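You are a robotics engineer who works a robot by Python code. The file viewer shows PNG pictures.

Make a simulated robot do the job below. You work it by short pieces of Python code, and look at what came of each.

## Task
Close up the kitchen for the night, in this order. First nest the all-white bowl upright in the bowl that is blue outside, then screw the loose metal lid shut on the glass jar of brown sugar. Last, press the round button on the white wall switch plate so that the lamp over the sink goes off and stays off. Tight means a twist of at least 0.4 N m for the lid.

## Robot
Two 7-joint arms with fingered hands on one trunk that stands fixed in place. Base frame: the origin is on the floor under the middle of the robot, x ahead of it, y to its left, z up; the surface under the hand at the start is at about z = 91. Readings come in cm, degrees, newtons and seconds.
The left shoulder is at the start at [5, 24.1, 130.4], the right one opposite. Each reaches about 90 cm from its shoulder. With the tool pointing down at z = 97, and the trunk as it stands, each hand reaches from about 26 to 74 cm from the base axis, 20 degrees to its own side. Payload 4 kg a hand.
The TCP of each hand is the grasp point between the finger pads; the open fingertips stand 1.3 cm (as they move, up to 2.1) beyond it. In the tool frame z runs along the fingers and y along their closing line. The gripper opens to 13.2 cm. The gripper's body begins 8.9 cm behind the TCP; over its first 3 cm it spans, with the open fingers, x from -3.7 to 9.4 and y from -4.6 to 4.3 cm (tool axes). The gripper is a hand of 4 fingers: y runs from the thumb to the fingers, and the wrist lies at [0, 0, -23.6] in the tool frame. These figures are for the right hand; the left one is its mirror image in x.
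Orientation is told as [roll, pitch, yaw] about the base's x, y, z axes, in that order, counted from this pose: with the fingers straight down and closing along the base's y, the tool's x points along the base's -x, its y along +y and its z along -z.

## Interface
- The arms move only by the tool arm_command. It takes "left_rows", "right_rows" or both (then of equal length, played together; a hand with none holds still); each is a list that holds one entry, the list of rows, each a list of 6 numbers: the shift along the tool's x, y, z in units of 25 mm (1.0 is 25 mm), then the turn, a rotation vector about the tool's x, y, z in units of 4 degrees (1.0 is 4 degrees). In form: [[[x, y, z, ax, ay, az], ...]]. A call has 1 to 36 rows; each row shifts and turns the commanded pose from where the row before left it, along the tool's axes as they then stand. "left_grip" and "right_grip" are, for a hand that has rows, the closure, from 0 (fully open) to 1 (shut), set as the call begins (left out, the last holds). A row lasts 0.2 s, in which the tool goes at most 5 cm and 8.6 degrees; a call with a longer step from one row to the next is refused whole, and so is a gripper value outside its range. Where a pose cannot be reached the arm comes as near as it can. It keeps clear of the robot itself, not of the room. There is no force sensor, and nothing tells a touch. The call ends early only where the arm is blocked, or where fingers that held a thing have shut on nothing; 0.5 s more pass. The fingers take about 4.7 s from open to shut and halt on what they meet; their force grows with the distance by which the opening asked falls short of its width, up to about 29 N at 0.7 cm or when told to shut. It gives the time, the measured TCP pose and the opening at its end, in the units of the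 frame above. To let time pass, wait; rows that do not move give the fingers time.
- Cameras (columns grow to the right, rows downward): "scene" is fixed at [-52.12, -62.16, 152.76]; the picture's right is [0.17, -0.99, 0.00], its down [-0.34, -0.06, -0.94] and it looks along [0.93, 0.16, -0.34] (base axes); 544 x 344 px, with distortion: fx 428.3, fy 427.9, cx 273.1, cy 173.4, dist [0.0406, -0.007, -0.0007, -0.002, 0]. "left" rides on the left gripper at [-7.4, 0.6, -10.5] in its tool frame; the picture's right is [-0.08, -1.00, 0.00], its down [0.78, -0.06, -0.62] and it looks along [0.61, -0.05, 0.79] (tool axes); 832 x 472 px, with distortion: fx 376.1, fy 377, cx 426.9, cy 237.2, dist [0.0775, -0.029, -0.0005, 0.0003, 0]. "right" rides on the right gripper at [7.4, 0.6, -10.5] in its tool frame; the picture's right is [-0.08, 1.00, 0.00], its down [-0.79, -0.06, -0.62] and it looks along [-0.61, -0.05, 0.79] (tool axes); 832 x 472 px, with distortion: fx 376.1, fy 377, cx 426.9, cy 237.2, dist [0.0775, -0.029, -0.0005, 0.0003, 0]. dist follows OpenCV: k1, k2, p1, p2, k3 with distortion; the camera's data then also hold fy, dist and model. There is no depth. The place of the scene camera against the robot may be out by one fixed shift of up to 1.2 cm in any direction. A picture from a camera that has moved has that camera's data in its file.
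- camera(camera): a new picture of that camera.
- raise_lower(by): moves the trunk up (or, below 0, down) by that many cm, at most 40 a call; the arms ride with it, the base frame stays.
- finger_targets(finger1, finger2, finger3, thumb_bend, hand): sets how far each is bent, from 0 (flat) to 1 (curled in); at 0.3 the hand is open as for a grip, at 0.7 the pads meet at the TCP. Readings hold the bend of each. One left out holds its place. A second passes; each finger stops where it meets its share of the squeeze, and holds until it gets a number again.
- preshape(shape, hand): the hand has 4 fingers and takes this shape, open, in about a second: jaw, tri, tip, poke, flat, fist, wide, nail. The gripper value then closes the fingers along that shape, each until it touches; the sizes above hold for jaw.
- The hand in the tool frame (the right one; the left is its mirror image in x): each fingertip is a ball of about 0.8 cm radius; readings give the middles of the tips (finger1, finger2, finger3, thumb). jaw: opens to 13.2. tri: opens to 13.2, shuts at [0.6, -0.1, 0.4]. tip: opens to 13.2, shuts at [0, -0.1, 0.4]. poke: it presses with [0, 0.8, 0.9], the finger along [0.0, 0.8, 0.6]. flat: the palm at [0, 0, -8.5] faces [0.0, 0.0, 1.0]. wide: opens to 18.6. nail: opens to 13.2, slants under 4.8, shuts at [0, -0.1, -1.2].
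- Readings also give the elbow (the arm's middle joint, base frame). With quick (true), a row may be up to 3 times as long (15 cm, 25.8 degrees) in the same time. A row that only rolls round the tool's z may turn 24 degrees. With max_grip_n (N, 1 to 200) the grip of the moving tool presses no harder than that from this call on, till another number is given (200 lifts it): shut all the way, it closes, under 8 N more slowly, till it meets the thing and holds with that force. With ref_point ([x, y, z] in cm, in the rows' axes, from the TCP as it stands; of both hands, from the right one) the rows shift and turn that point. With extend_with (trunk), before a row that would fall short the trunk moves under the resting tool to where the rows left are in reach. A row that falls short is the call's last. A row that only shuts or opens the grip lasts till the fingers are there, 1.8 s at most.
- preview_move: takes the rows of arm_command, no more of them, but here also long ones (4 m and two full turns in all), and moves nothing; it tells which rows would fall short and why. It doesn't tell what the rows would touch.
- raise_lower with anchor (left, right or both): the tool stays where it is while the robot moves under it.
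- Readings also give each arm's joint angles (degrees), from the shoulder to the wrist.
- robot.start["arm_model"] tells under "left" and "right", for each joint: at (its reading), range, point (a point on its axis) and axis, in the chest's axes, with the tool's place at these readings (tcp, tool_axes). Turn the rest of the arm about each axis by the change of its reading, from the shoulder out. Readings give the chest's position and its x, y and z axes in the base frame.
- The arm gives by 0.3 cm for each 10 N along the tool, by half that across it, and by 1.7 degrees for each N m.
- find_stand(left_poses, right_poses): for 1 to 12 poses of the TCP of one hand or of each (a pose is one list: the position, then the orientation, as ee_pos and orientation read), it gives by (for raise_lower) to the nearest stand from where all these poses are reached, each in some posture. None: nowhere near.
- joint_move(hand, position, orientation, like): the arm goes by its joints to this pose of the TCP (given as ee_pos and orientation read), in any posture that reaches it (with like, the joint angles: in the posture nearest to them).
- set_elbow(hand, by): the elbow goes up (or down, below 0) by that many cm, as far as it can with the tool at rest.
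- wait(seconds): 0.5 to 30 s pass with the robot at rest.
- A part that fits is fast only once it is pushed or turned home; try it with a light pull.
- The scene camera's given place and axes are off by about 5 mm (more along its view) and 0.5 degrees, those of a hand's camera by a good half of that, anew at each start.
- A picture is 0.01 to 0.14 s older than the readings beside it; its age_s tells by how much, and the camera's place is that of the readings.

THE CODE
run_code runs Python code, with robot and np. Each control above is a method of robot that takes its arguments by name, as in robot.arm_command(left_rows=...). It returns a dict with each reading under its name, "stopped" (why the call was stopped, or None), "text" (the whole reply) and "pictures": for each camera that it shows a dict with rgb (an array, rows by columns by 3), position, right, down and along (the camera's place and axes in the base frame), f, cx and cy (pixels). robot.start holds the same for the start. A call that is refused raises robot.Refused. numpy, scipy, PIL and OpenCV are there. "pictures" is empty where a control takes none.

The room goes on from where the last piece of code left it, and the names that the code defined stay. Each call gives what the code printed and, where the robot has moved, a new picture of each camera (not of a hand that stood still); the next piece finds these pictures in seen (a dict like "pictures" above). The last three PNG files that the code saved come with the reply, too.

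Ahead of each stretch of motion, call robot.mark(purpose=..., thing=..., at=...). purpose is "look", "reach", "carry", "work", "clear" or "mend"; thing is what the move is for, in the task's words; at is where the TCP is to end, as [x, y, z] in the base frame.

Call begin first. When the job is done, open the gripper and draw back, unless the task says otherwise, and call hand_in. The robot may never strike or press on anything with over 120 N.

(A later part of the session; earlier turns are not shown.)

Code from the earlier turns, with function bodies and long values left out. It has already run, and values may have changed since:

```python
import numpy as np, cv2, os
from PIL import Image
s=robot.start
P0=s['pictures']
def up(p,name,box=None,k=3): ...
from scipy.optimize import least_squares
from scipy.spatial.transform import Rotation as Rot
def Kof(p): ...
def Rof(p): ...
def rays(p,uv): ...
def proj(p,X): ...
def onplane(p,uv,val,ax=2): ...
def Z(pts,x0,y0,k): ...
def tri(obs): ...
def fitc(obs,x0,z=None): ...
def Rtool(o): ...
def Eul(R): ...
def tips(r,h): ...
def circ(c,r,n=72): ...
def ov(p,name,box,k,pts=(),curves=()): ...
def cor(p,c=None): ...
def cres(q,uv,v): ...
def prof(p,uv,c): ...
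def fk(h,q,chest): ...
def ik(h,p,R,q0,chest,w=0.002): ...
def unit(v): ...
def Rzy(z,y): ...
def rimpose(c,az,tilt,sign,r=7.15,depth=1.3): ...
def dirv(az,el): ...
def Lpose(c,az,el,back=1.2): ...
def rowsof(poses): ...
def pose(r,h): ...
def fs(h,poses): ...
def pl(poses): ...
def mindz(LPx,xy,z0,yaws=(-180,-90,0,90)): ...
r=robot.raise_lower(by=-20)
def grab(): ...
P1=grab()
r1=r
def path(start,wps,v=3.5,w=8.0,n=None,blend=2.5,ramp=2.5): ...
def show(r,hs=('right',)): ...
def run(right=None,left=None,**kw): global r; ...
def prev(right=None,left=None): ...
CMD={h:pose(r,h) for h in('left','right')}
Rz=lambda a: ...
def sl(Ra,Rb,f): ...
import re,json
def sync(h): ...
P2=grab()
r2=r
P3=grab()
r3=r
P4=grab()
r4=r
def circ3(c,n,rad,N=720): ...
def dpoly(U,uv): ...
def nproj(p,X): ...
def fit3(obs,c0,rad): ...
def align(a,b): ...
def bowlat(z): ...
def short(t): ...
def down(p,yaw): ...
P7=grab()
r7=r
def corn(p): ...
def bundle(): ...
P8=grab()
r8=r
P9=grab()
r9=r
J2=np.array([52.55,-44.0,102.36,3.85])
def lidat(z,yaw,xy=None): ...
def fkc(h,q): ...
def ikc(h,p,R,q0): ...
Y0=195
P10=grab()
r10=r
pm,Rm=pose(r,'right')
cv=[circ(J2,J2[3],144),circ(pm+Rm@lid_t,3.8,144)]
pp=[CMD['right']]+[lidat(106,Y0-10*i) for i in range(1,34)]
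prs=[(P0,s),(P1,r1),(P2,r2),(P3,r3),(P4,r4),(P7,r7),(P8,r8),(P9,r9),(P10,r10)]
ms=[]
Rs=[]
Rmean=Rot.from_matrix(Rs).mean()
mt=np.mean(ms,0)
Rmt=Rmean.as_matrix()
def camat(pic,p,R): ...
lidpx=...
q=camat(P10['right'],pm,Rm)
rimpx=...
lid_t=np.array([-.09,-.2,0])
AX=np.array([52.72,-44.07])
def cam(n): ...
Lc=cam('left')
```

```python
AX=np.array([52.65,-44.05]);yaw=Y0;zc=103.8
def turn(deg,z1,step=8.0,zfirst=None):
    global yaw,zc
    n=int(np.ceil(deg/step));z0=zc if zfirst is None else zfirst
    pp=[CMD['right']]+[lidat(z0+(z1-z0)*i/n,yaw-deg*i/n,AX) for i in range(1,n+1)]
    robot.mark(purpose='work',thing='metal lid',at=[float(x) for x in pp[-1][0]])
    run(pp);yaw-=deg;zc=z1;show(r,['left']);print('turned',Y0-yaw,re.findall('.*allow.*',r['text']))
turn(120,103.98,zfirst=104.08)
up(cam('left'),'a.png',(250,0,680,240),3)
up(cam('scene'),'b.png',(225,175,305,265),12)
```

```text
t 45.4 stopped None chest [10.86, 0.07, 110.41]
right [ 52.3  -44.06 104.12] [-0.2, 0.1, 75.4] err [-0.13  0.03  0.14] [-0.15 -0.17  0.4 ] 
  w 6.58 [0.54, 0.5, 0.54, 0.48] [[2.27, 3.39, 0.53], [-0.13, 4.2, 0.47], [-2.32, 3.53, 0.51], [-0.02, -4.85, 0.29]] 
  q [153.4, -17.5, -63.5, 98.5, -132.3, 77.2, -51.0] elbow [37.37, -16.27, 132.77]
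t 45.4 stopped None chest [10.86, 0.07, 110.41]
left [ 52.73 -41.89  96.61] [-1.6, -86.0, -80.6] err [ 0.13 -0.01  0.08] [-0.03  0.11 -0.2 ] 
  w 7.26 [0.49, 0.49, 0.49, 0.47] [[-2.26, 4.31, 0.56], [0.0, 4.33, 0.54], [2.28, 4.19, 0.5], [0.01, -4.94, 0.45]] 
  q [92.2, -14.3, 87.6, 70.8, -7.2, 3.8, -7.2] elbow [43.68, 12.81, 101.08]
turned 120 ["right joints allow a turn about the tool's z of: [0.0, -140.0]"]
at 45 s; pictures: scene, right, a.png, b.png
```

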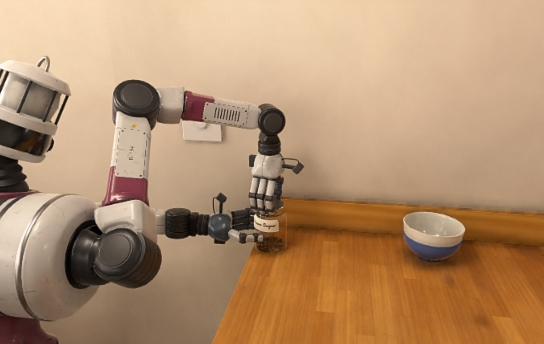

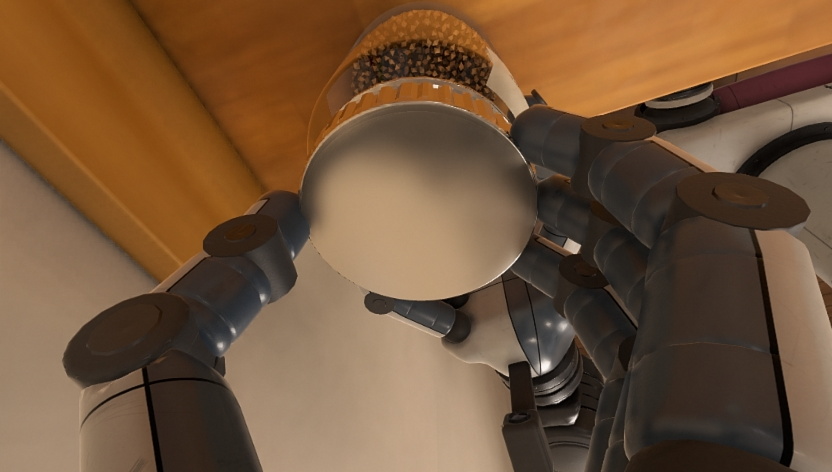

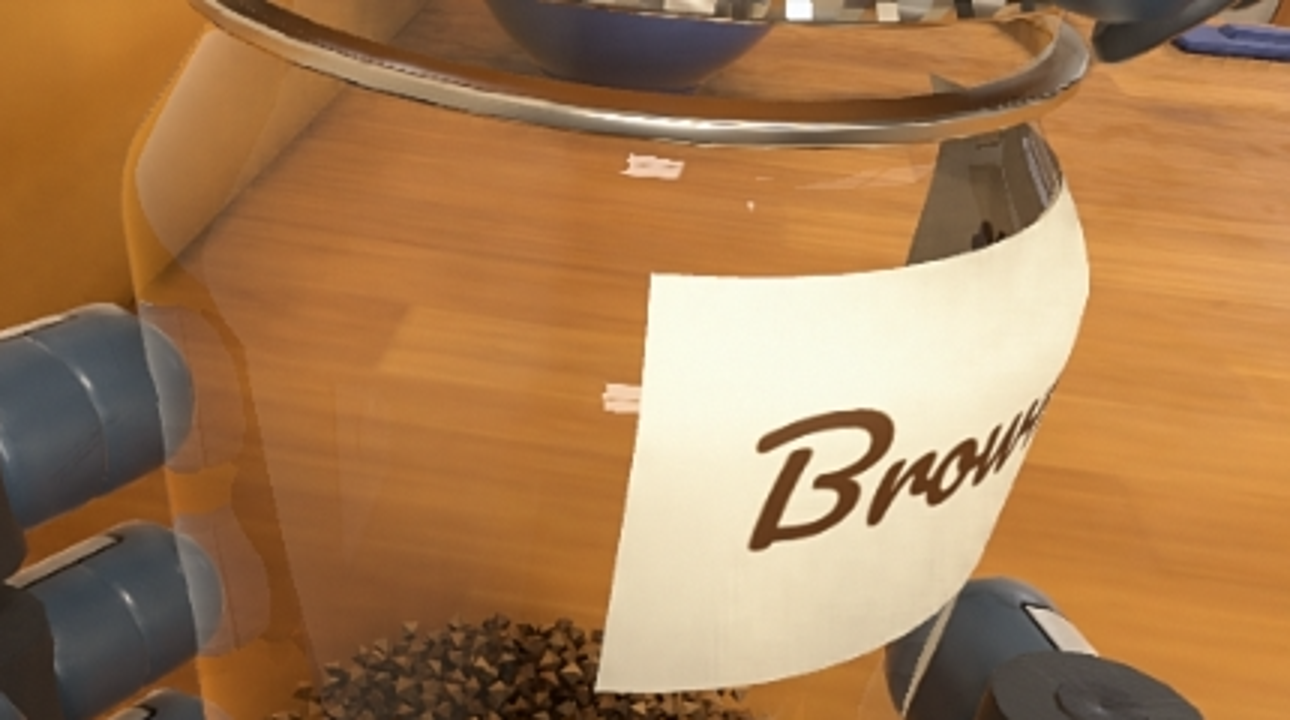

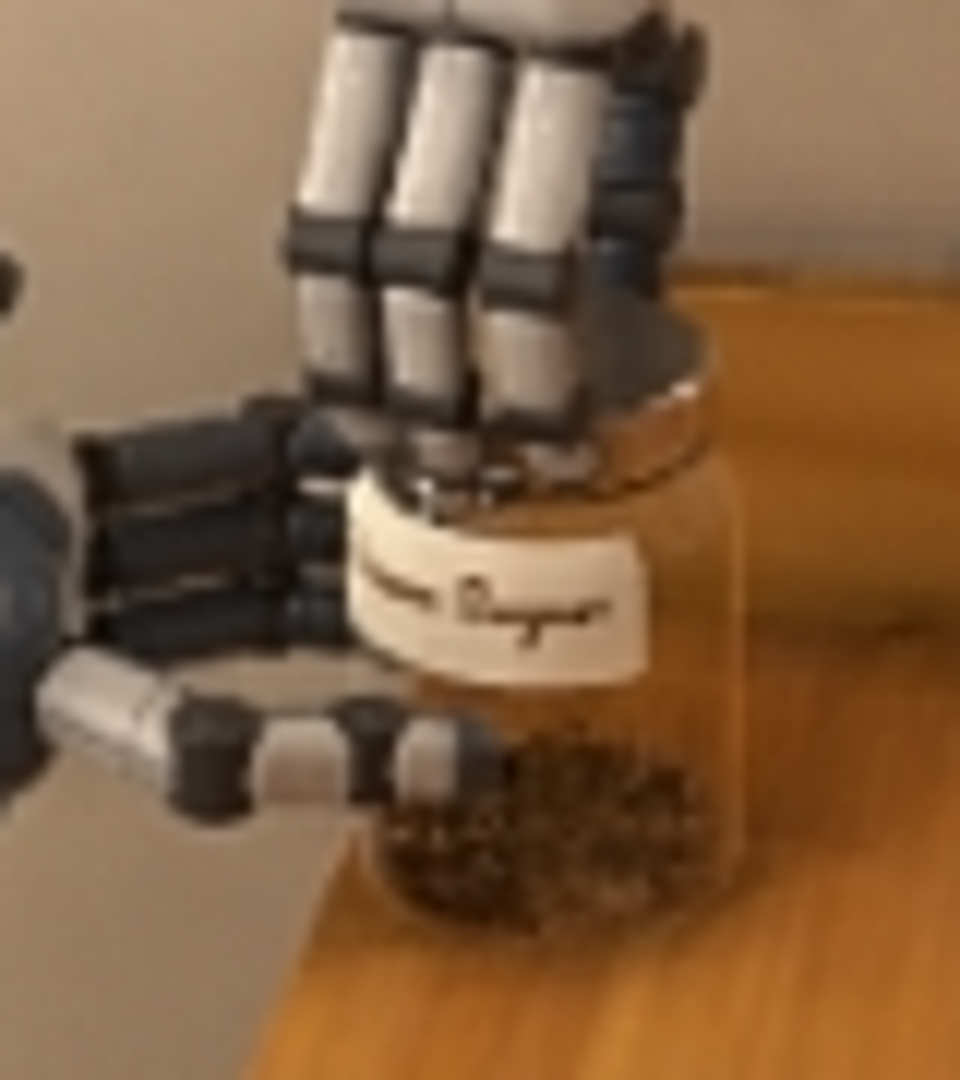

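```python
P11=grab()
t=prev([CMD['right']]+[lidat(103.9,yaw-8*i,AX) for i in range(1,30)]);print(t)
t=prev([CMD['right']]+[lidat(103.9,yaw-8*i,AX) for i in range(1,20)])
if t.startswith('every'):
    turn(144,103.78)
    up(cam('left'),'a.png',(250,0,680,240),3)
    up(cam('right'),'b.png',(260,0,600,320),3)
```

```text
right hand would fall short: row 29 (row 29: the arm would meet the robot's body; short by 0.0 cm and 8.0 degrees; another posture of the arm reaches the last pose; with extend_with the robot looks for a place from which the rows are in reach)
right fingertips at the last pose, as now bent (base frame): [[56.2, -46.4, 103.4], [54.4, -48.1, 103.4], [52.0, -48.3, 103.4], [50.9, -39.8, 103.6]]
t 49.3 stopped None chest [10.83, 0.03, 110.43]
right [ 52.83 -43.85 103.98] [0.2, 0.1, -67.9] err [0.03 0.04 0.2 ] [ 0.17 -0.15  1.1 ] 
  w 6.55 [0.55, 0.5, 0.54, 0.48] [[2.27, 3.22, 0.54], [-0.13, 4.2, 0.47], [-2.32, 3.53, 0.51], [-0.02, -4.85, 0.29]] 
  q [154.0, -16.9, -61.9, 97.9, -132.9, 76.6, 93.6] elbow [37.0, -16.72, 132.88]
t 49.3 stopped None chest [10.83, 0.03, 110.43]
left [ 52.71 -41.92  96.61] [-0.7, -86.0, -81.9] err [ 0.11 -0.04  0.08] [-0.02  0.05 -0.61] 
  w 7.27 [0.48, 0.49, 0.49, 0.47] [[-2.28, 4.41, 0.49], [0.0, 4.33, 0.54], [2.28, 4.19, 0.5], [-0.04, -4.95, 0.35]] 
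  q [92.3, -14.3, 87.6, 70.4, -7.2, 2.8, -7.2] elbow [44.1, 12.76, 101.26]
turned 264 ["right joints allow a turn about the tool's z of: [0.0, -280.0]"]
at 49 s; pictures: scene, right, a.png, b.png
```

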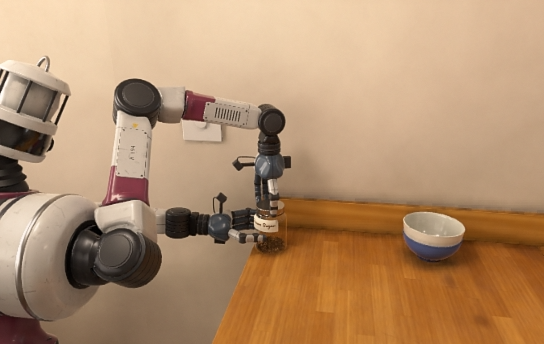

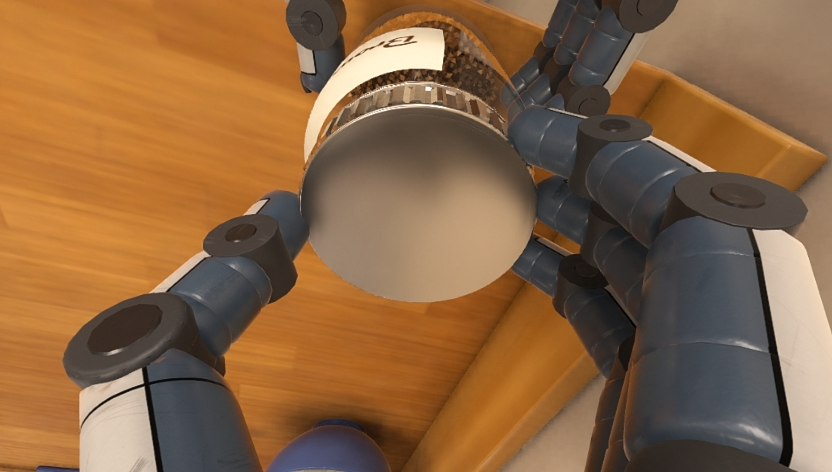

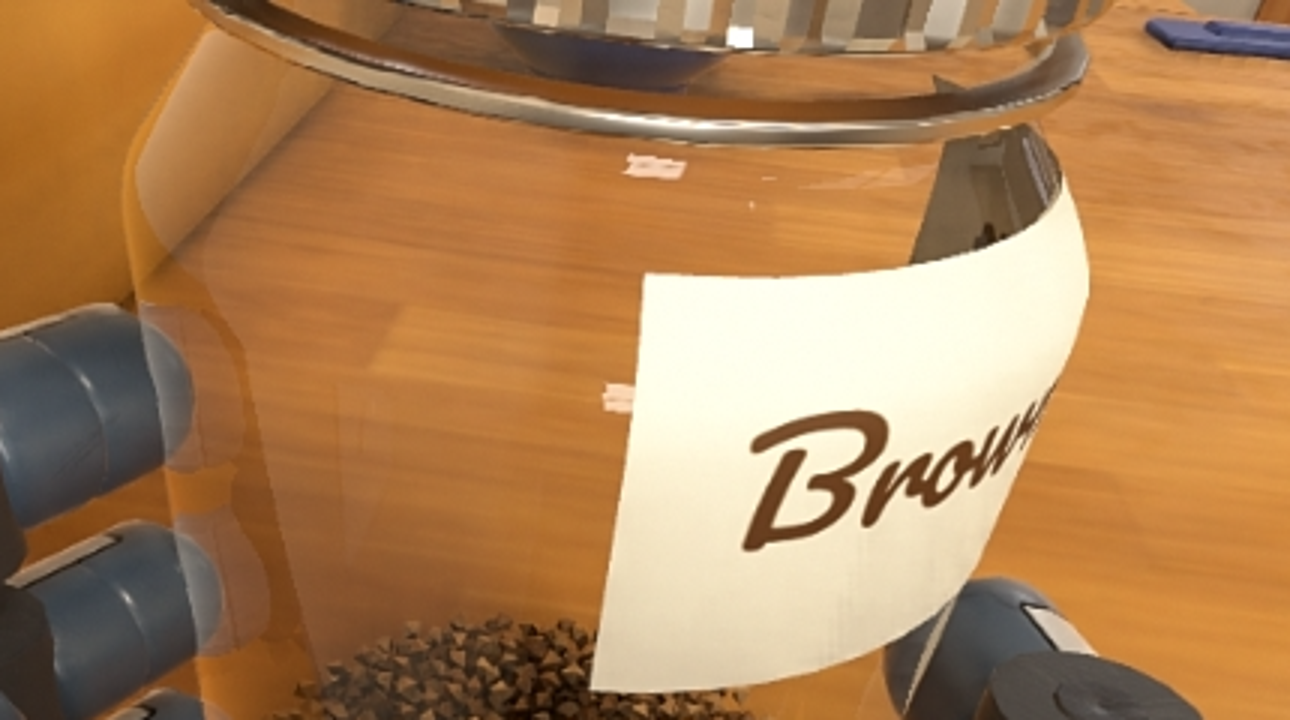

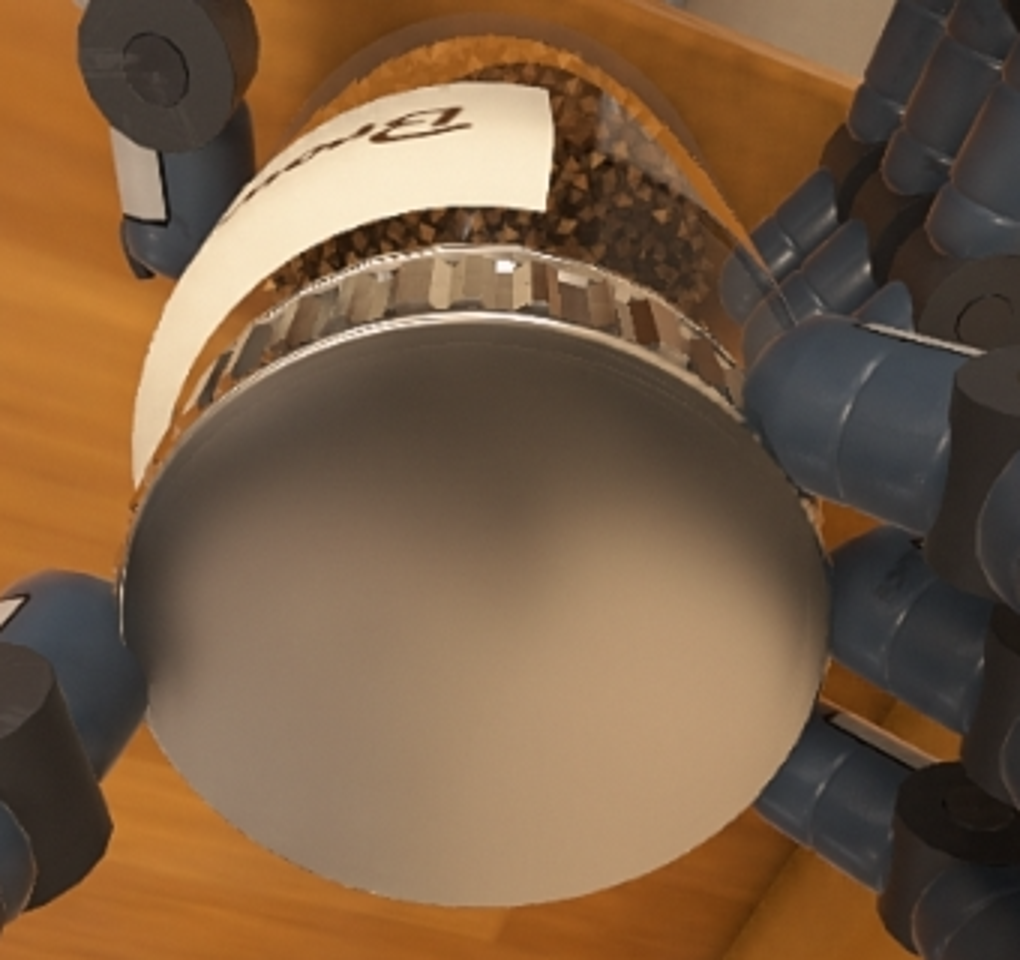

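```python
La,Ra_=cam('left'),cam('right')
pp=[CMD['right']]+[lidat(103.80,yaw-2*i,AX) for i in range(1,4)]
robot.mark(purpose='work',thing='metal lid',at=[float(x) for x in pp[-1][0]])
run(pp,right_grip=1.0,max_grip_n=25);yaw-=6;zc=103.8;show(r,['left'])
Lb,Rb_=cam('left'),cam('right')
def stack(ps,name,box,k):
    ims=[np.array(Image.fromarray(np.asarray(p['rgb']).astype(np.uint8)).crop(box).resize((int((box[2]-box[0])*k),int((box[3]-box[1])*k)),Image.BICUBIC)) for p in ps]
    Image.fromarray(np.vstack(ims)).save(name)
stack([La,Lb],'a.png',(380,0,700,110),4.5)
stack([P9['right'],P11['right'],Ra_,Rb_],'b.png',(300,65,560,135),5)
```

```text
t 50.3 stopped None chest [10.85, 0.05, 110.44]
right [ 52.75 -43.79 103.99] [0.1, 0.1, -73.8] err [-0.07  0.12  0.19] [ 0.12 -0.07  1.2 ] 
  w 6.47 [0.55, 0.5, 0.54, 0.48] [[2.31, 3.23, 0.6], [-0.06, 4.13, 0.54], [-2.32, 3.53, 0.51], [-0.06, -4.68, 0.3]] 
  q [153.7, -17.0, -62.1, 97.8, -132.8, 76.7, 99.5] elbow [37.0, -16.79, 132.87]
t 50.3 stopped None chest [10.85, 0.05, 110.44]
left [ 52.71 -41.91  96.61] [-2.2, -86.0, -80.8] err [ 0.11 -0.03  0.08] [-0.03  0.15 -1.  ] 
  w 7.28 [0.48, 0.49, 0.49, 0.47] [[-2.28, 4.41, 0.49], [0.0, 4.33, 0.54], [2.28, 4.19, 0.5], [-0.04, -4.95, 0.35]] 
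  q [92.3, -14.3, 87.6, 70.1, -7.2, 2.1, -7.1] elbow [44.1, 12.76, 101.26]
at 50 s; pictures: scene, right, a.png, b.png
```

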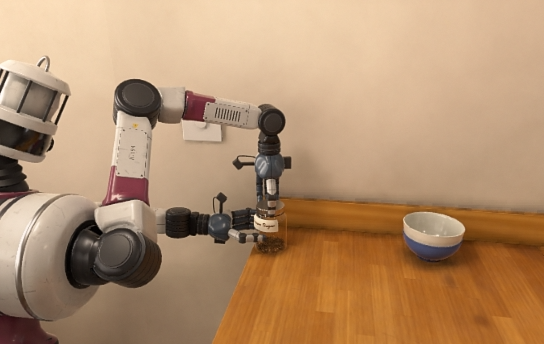

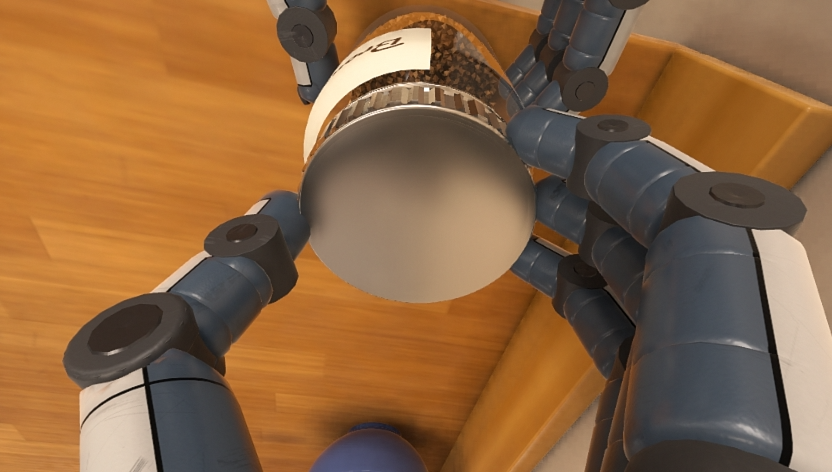

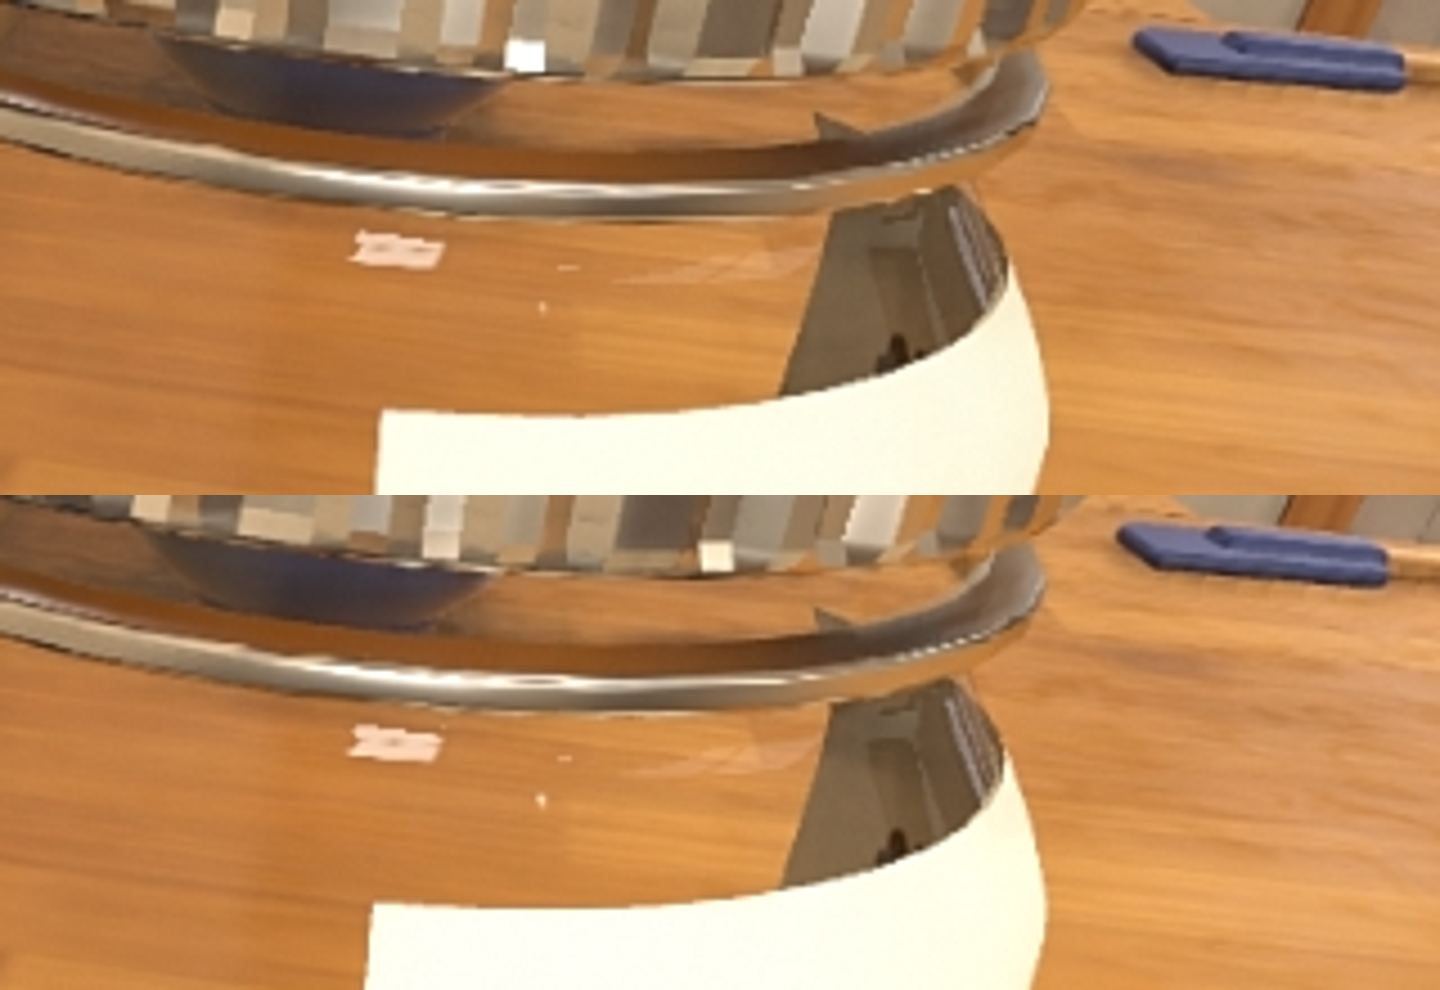

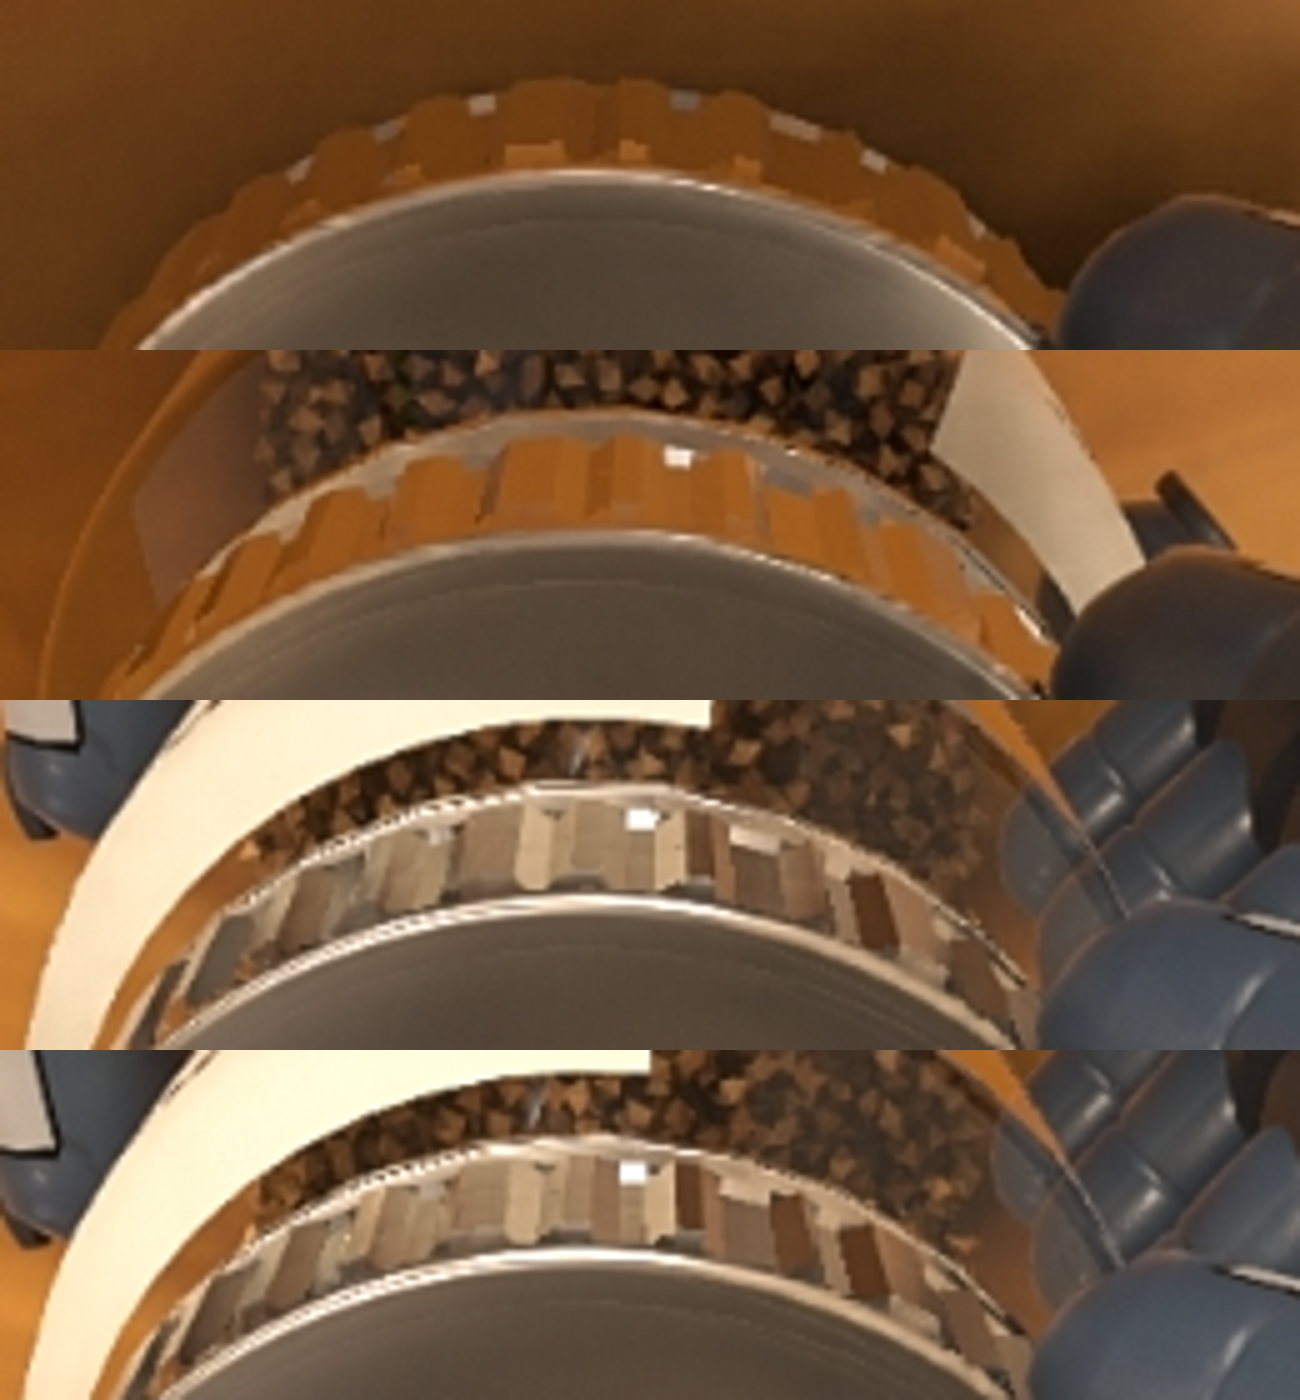

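```python
turn(8,103.8,step=2)
Lc,Rc_=cam('left'),cam('right')
stack([Lb,Lc],'a.png',(380,0,700,110),4.5)
stack([Rb_,Rc_],'b.png',(300,25,560,135),5)
```

```text
t 51.4 stopped None chest [10.9, 0.02, 110.52]
right [ 52.79 -43.81 104.05] [0.2, 0.2, -81.4] err [-0.05  0.13  0.25] [ 0.23 -0.17  1.6 ] 
  w 6.46 [0.55, 0.5, 0.54, 0.48] [[2.31, 3.23, 0.6], [-0.06, 4.13, 0.54], [-2.32, 3.53, 0.51], [-0.06, -4.68, 0.3]] 
  q [153.1, -17.1, -62.8, 97.7, -132.1, 77.1, 106.4] elbow [37.49, -16.78, 132.78]
t 51.4 stopped None chest [10.9, 0.02, 110.52]
left [ 52.68 -41.92  96.62] [-2.5, -85.9, -80.8] err [ 0.08 -0.04  0.09] [ 0.06  0.19 -1.3 ] 
  w 7.29 [0.48, 0.49, 0.49, 0.47] [[-2.28, 4.41, 0.49], [0.0, 4.33, 0.54], [2.28, 4.19, 0.5], [-0.04, -4.95, 0.35]] 
  q [92.2, -14.4, 87.6, 69.9, -7.2, 1.8, -7.1] elbow [44.1, 12.76, 101.26]
turned 278 ["right joints allow a turn about the tool's z of: [0.0, -300.0]"]
at 51 s; pictures: scene, right, a.png, b.png
```

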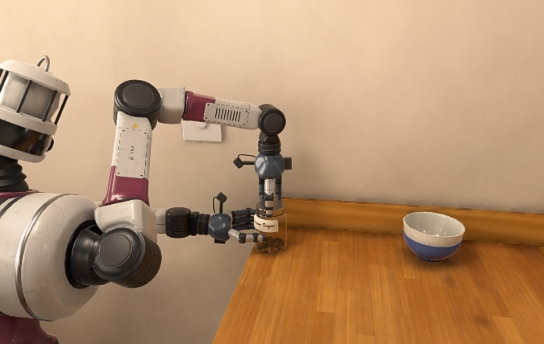

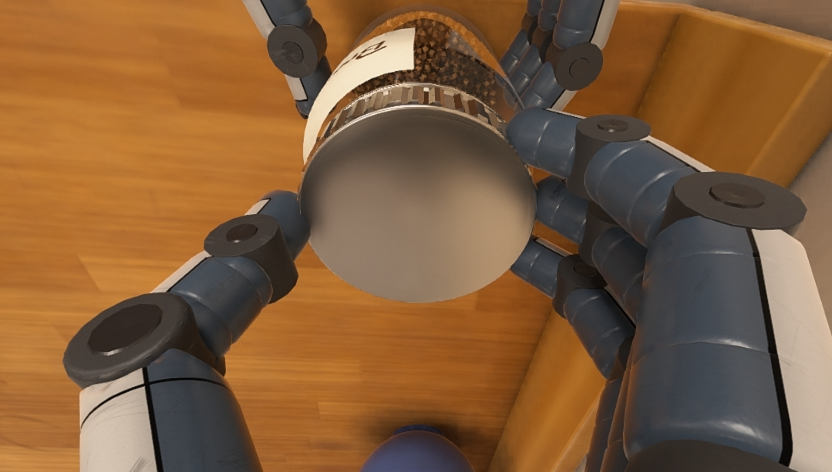

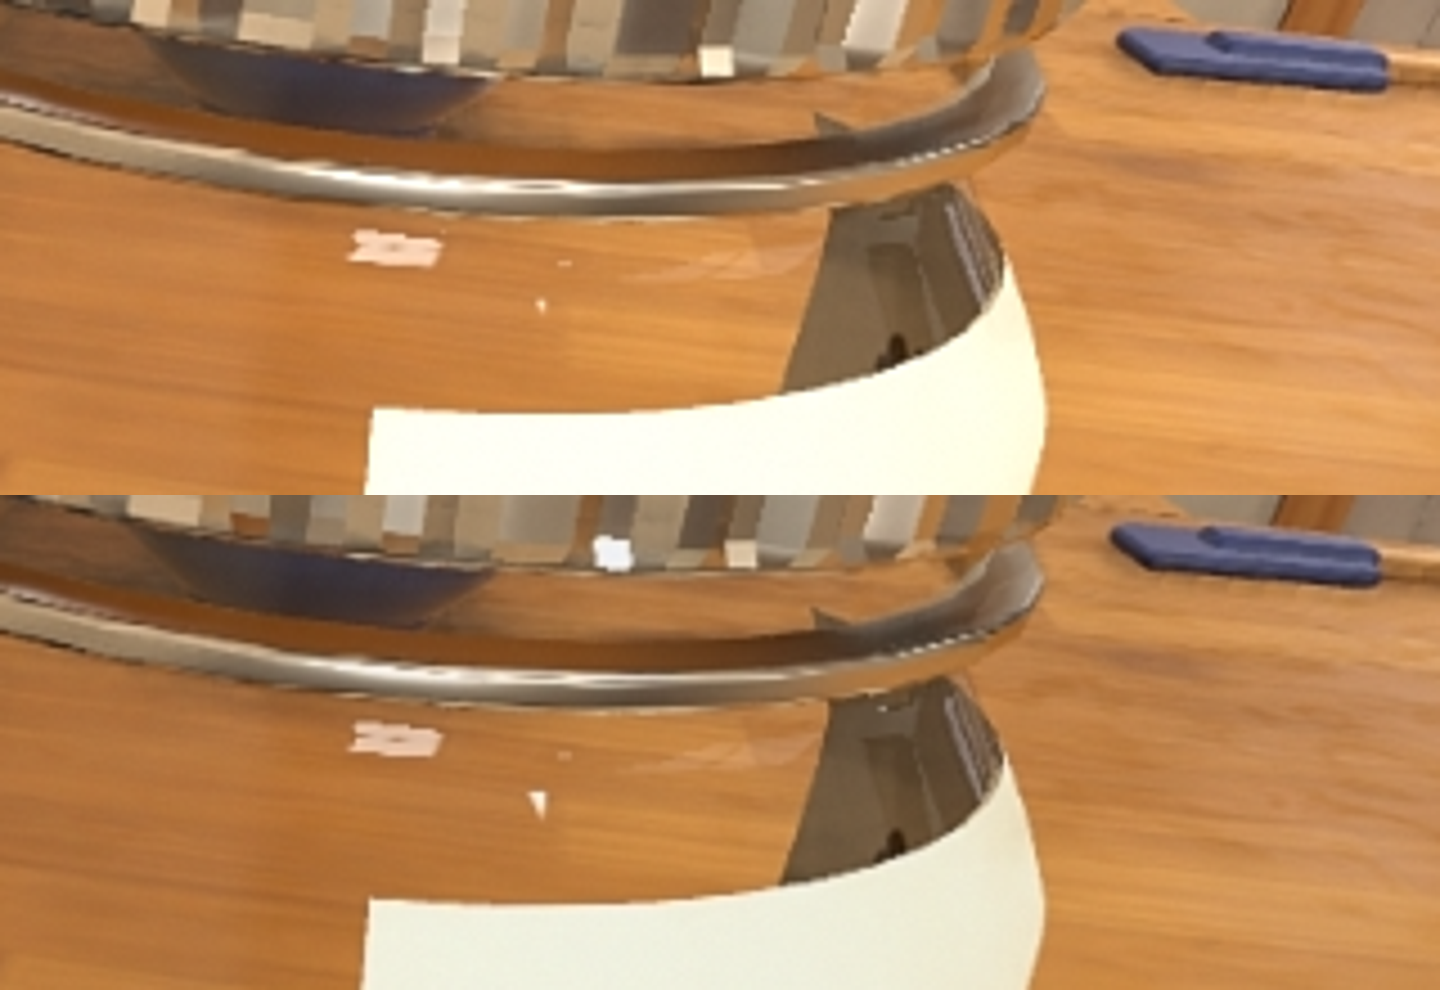

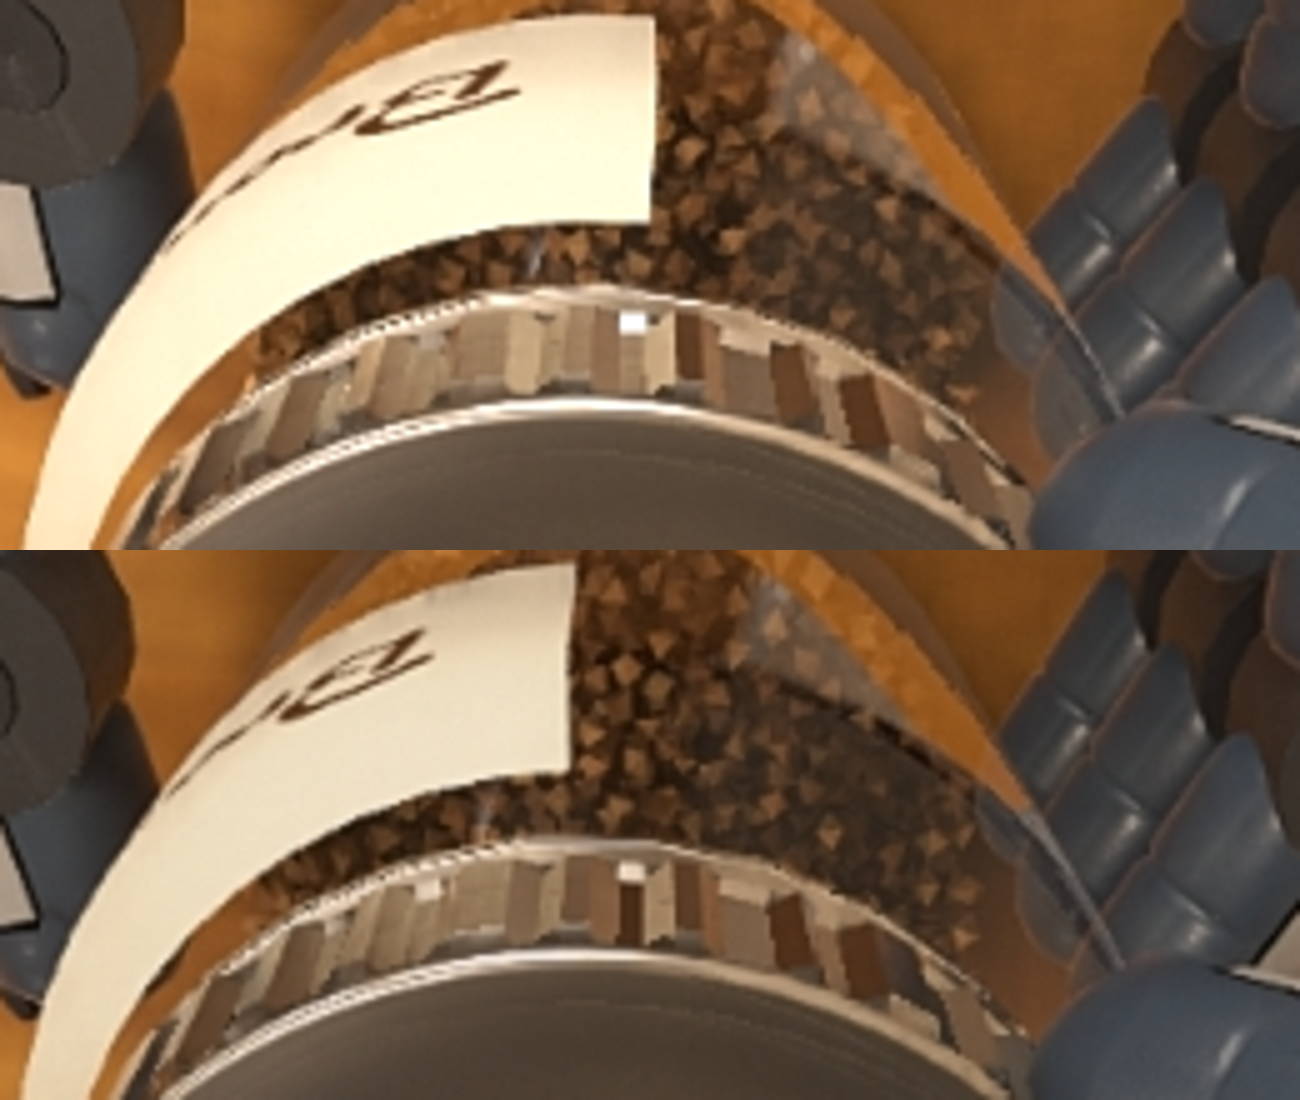

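```python
pp=[CMD['right']]+[lidat(103.8+.2*i,yaw+0.6*i,AX) for i in range(1,4)]
robot.mark(purpose='work',thing='metal lid',at=[float(x) for x in pp[-1][0]])
run(pp);yaw+=1.8;zc=104.4;show(r,['left'])
Ld,Rd=cam('left'),cam('right')
stack([Lc,Ld],'a.png',(380,0,700,110),4.5)
stack([Rc_,Rd],'b.png',(300,25,560,135),5)
```

```text
t 52.2 stopped None chest [10.94, -0.01, 110.5]
right [ 52.84 -43.9  104.3 ] [0.1, 0.4, -80.3] err [ 0.01  0.03 -0.1 ] [ 0.41 -0.03  0.9 ] 
  w 6.47 [0.55, 0.5, 0.54, 0.48] [[2.31, 3.23, 0.6], [-0.06, 4.13, 0.54], [-2.32, 3.53, 0.51], [-0.06, -4.68, 0.3]] 
  q [153.4, -17.0, -62.7, 97.4, -132.5, 77.5, 105.7] elbow [37.31, -16.86, 132.75]
t 52.2 stopped None chest [10.94, -0.01, 110.5]
left [ 52.58 -41.82  96.59] [-2.6, -85.9, -80.2] err [-0.02  0.06  0.06] [ 0.06  0.2  -0.8 ] 
  w 7.28 [0.48, 0.49, 0.49, 0.47] [[-2.28, 4.41, 0.49], [0.0, 4.33, 0.54], [2.28, 4.19, 0.5], [-0.04, -4.95, 0.35]] 
  q [92.4, -14.3, 87.6, 70.3, -7.1, 2.5, -7.0] elbow [44.24, 12.65, 100.97]
at 52 s; pictures: scene, a.png, b.png
```

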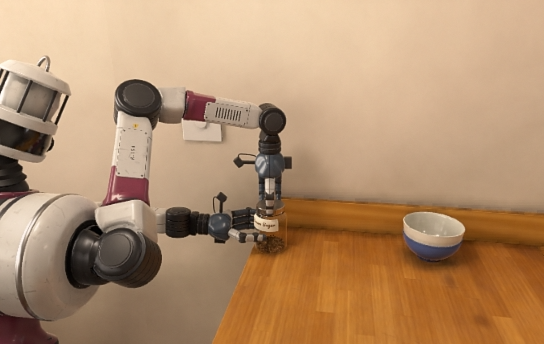

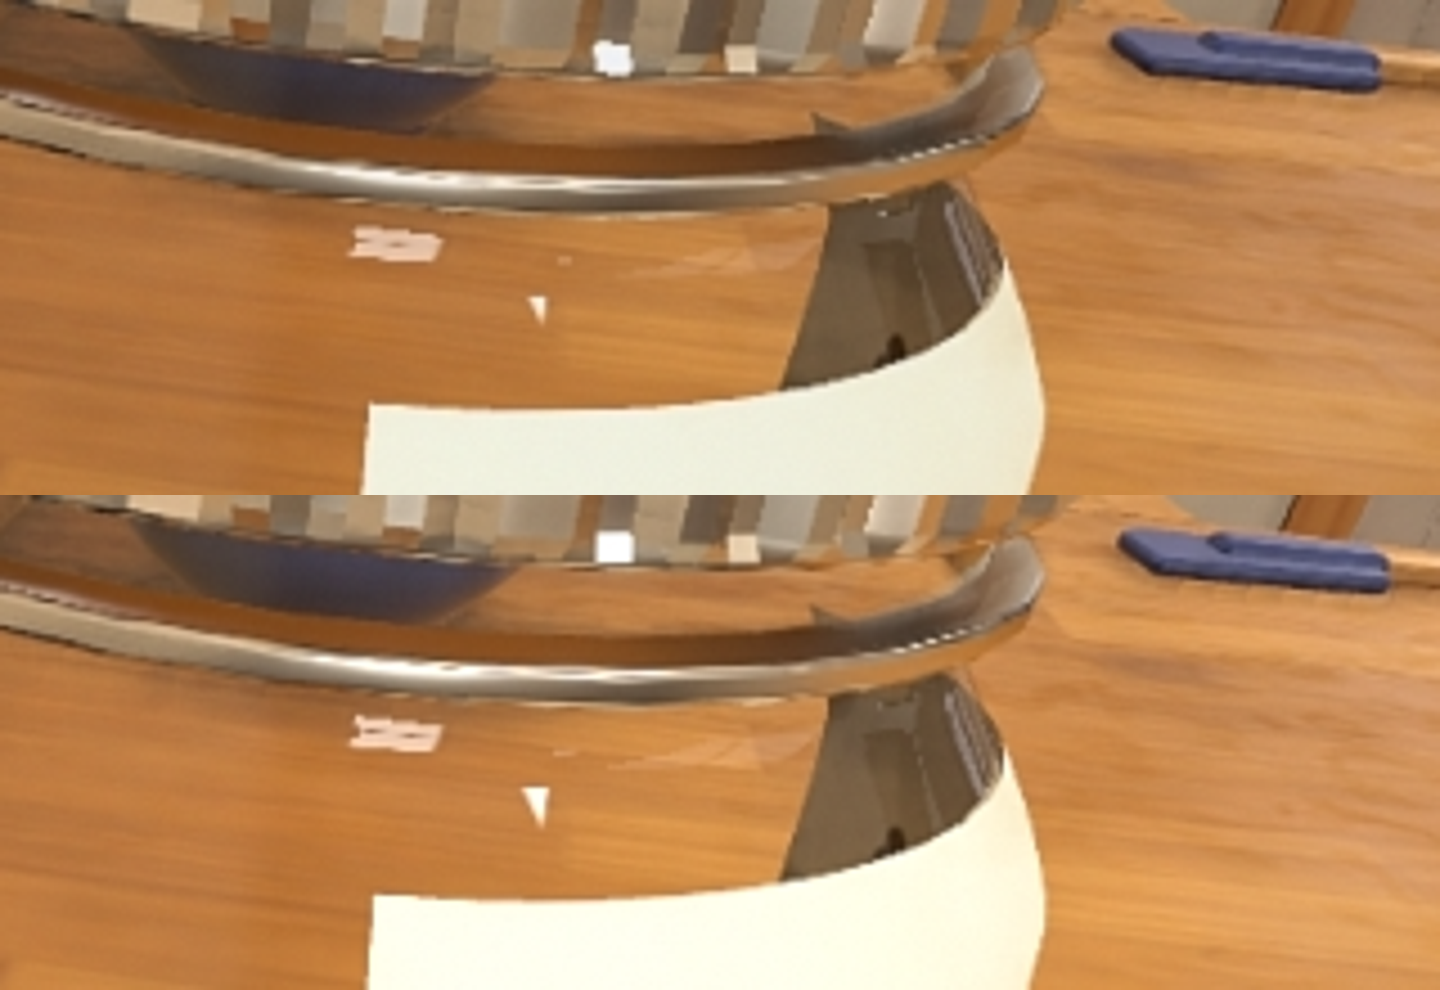

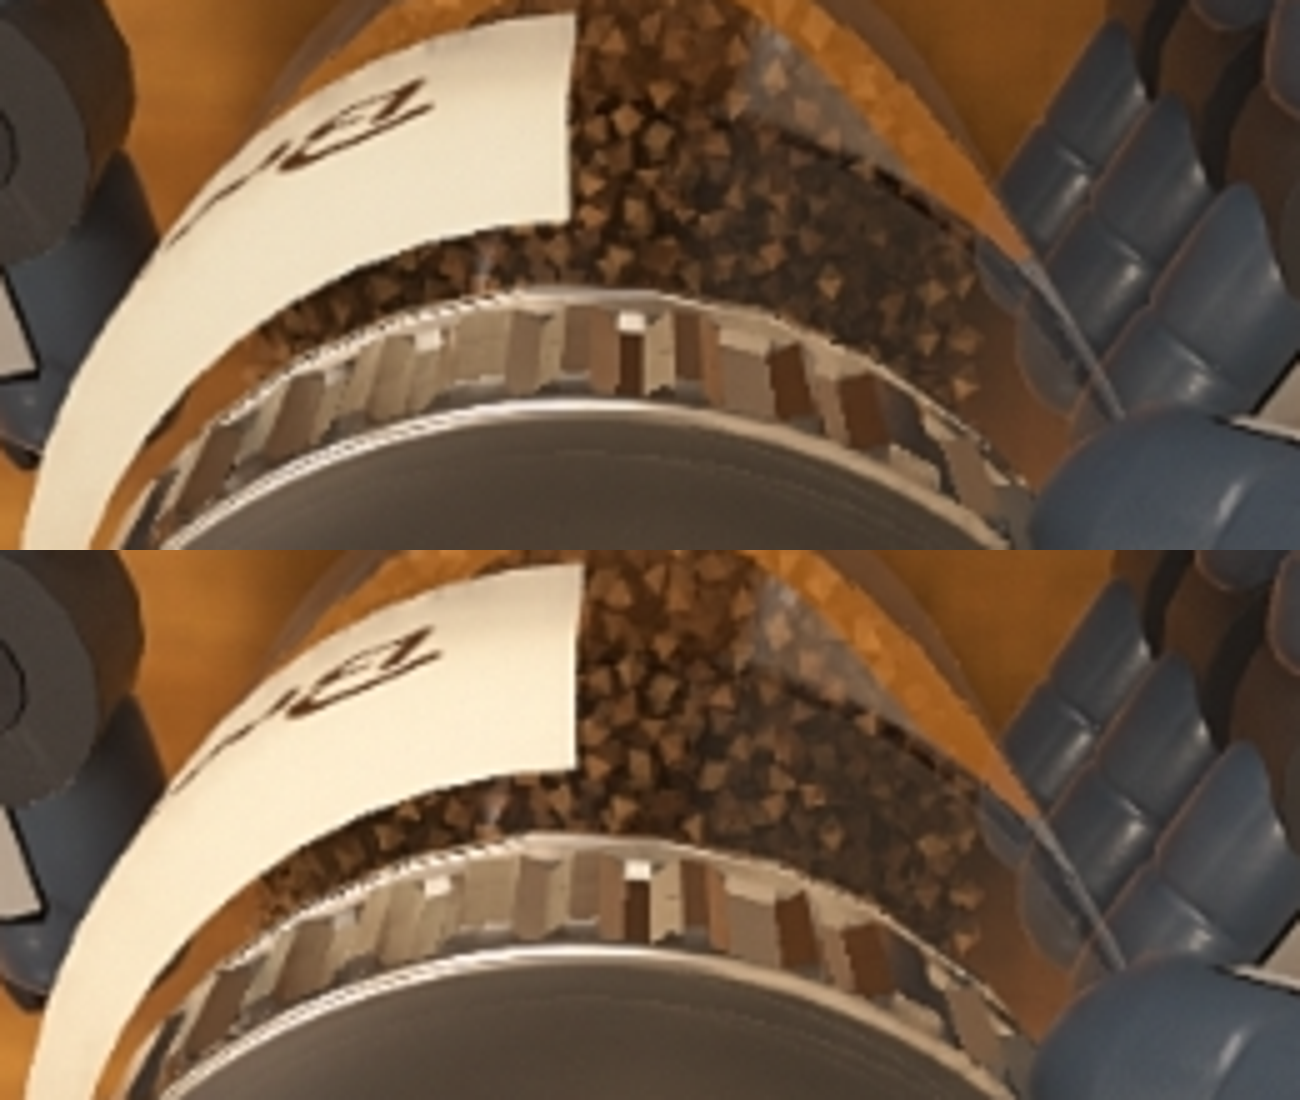

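```python
robot.mark(purpose='clear',thing='metal lid and glass jar',at=[52.0,-42.0,113.0])
run([CMD['right']]+[lidat(z,yaw+1.0,AX) for z in(104.15,104.15,104.15)],right_grip=0.2,max_grip_n=200);yaw+=1
p0,Ra=CMD['right'];q0,Rl=CMD['left']
plf=[CMD['left']]*3+path(CMD['left'],[(q0-Rl[:,2]*13+[-1.5,0,0],Rl)],n=10,v=2)
pr=path(CMD['right'],[(p0+[0,0,4.5],Ra),(p0+[-.8,1.8,9],Ra)],n=len(plf)-1,v=1)
t=prev(pr,plf);print(t)
if t.startswith('every'): run(pr,plf,left_grip=0.1)
```

```text
t 53.3 stopped None chest [10.9, -0.0, 110.52]
right [ 52.83 -44.07 104.09] [0.2, -0.1, -80.3] err [-0.   -0.14 -0.06] [-0.06 -0.21 -0.1 ] 
  w 9.52 [0.38, 0.4, 0.4, 0.41] [[2.24, 6.11, 0.48], [-0.01, 5.78, 0.62], [-2.26, 5.79, 0.58], [-0.03, -6.21, 0.4]] 
  q [153.3, -17.3, -62.8, 97.8, -132.4, 77.0, 105.5] elbow [37.21, -16.28, 132.76]
every row is in reach
left fingertips at the last pose, as now bent (base frame): [[53.8, -29.1, 99.7], [53.6, -28.9, 97.4], [53.5, -28.8, 95.1], [44.5, -30.0, 97.4]]
right fingertips at the last pose, as now bent (base frame): [[57.7, -38.8, 112.6], [57.9, -41.1, 112.5], [58.3, -43.4, 112.6], [45.8, -43.2, 112.7]]
t 56.5 stopped None chest [10.91, -0.0, 110.53]
right [ 51.88 -42.21 113.02] [0.1, -0.1, -80.3] err [-0.15 -0.08 -0.13] [-0.08 -0.12 -0.1 ] 
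  w 10.58 [0.38, 0.38, 0.38, 0.38] [[2.24, 6.11, 0.48], [-0.04, 5.97, 0.64], [-2.36, 6.12, 0.52], [-0.03, -6.21, 0.4]] 
  q [163.9, -16.8, -59.6, 90.6, -142.9, 85.1, 114.1] elbow [32.67, -16.46, 136.69]
left [ 49.37 -28.95  97.45] [-2.4, -86.1, -79.6] err [0.07 0.08 0.01] [-0.14  0.15 -0.  ] 
  w 11.84 [0.34, 0.34, 0.34, 0.35] [[-2.23, 6.75, 0.56], [-0.07, 6.69, 0.56], [2.31, 6.66, 0.44], [0.04, -7.06, 0.36]] 
  q [93.2, 8.3, 86.5, 102.9, -7.1, 13.5, -7.2] elbow [46.09, 26.1, 101.38]
at 56 s; pictures: scene, right, left
```

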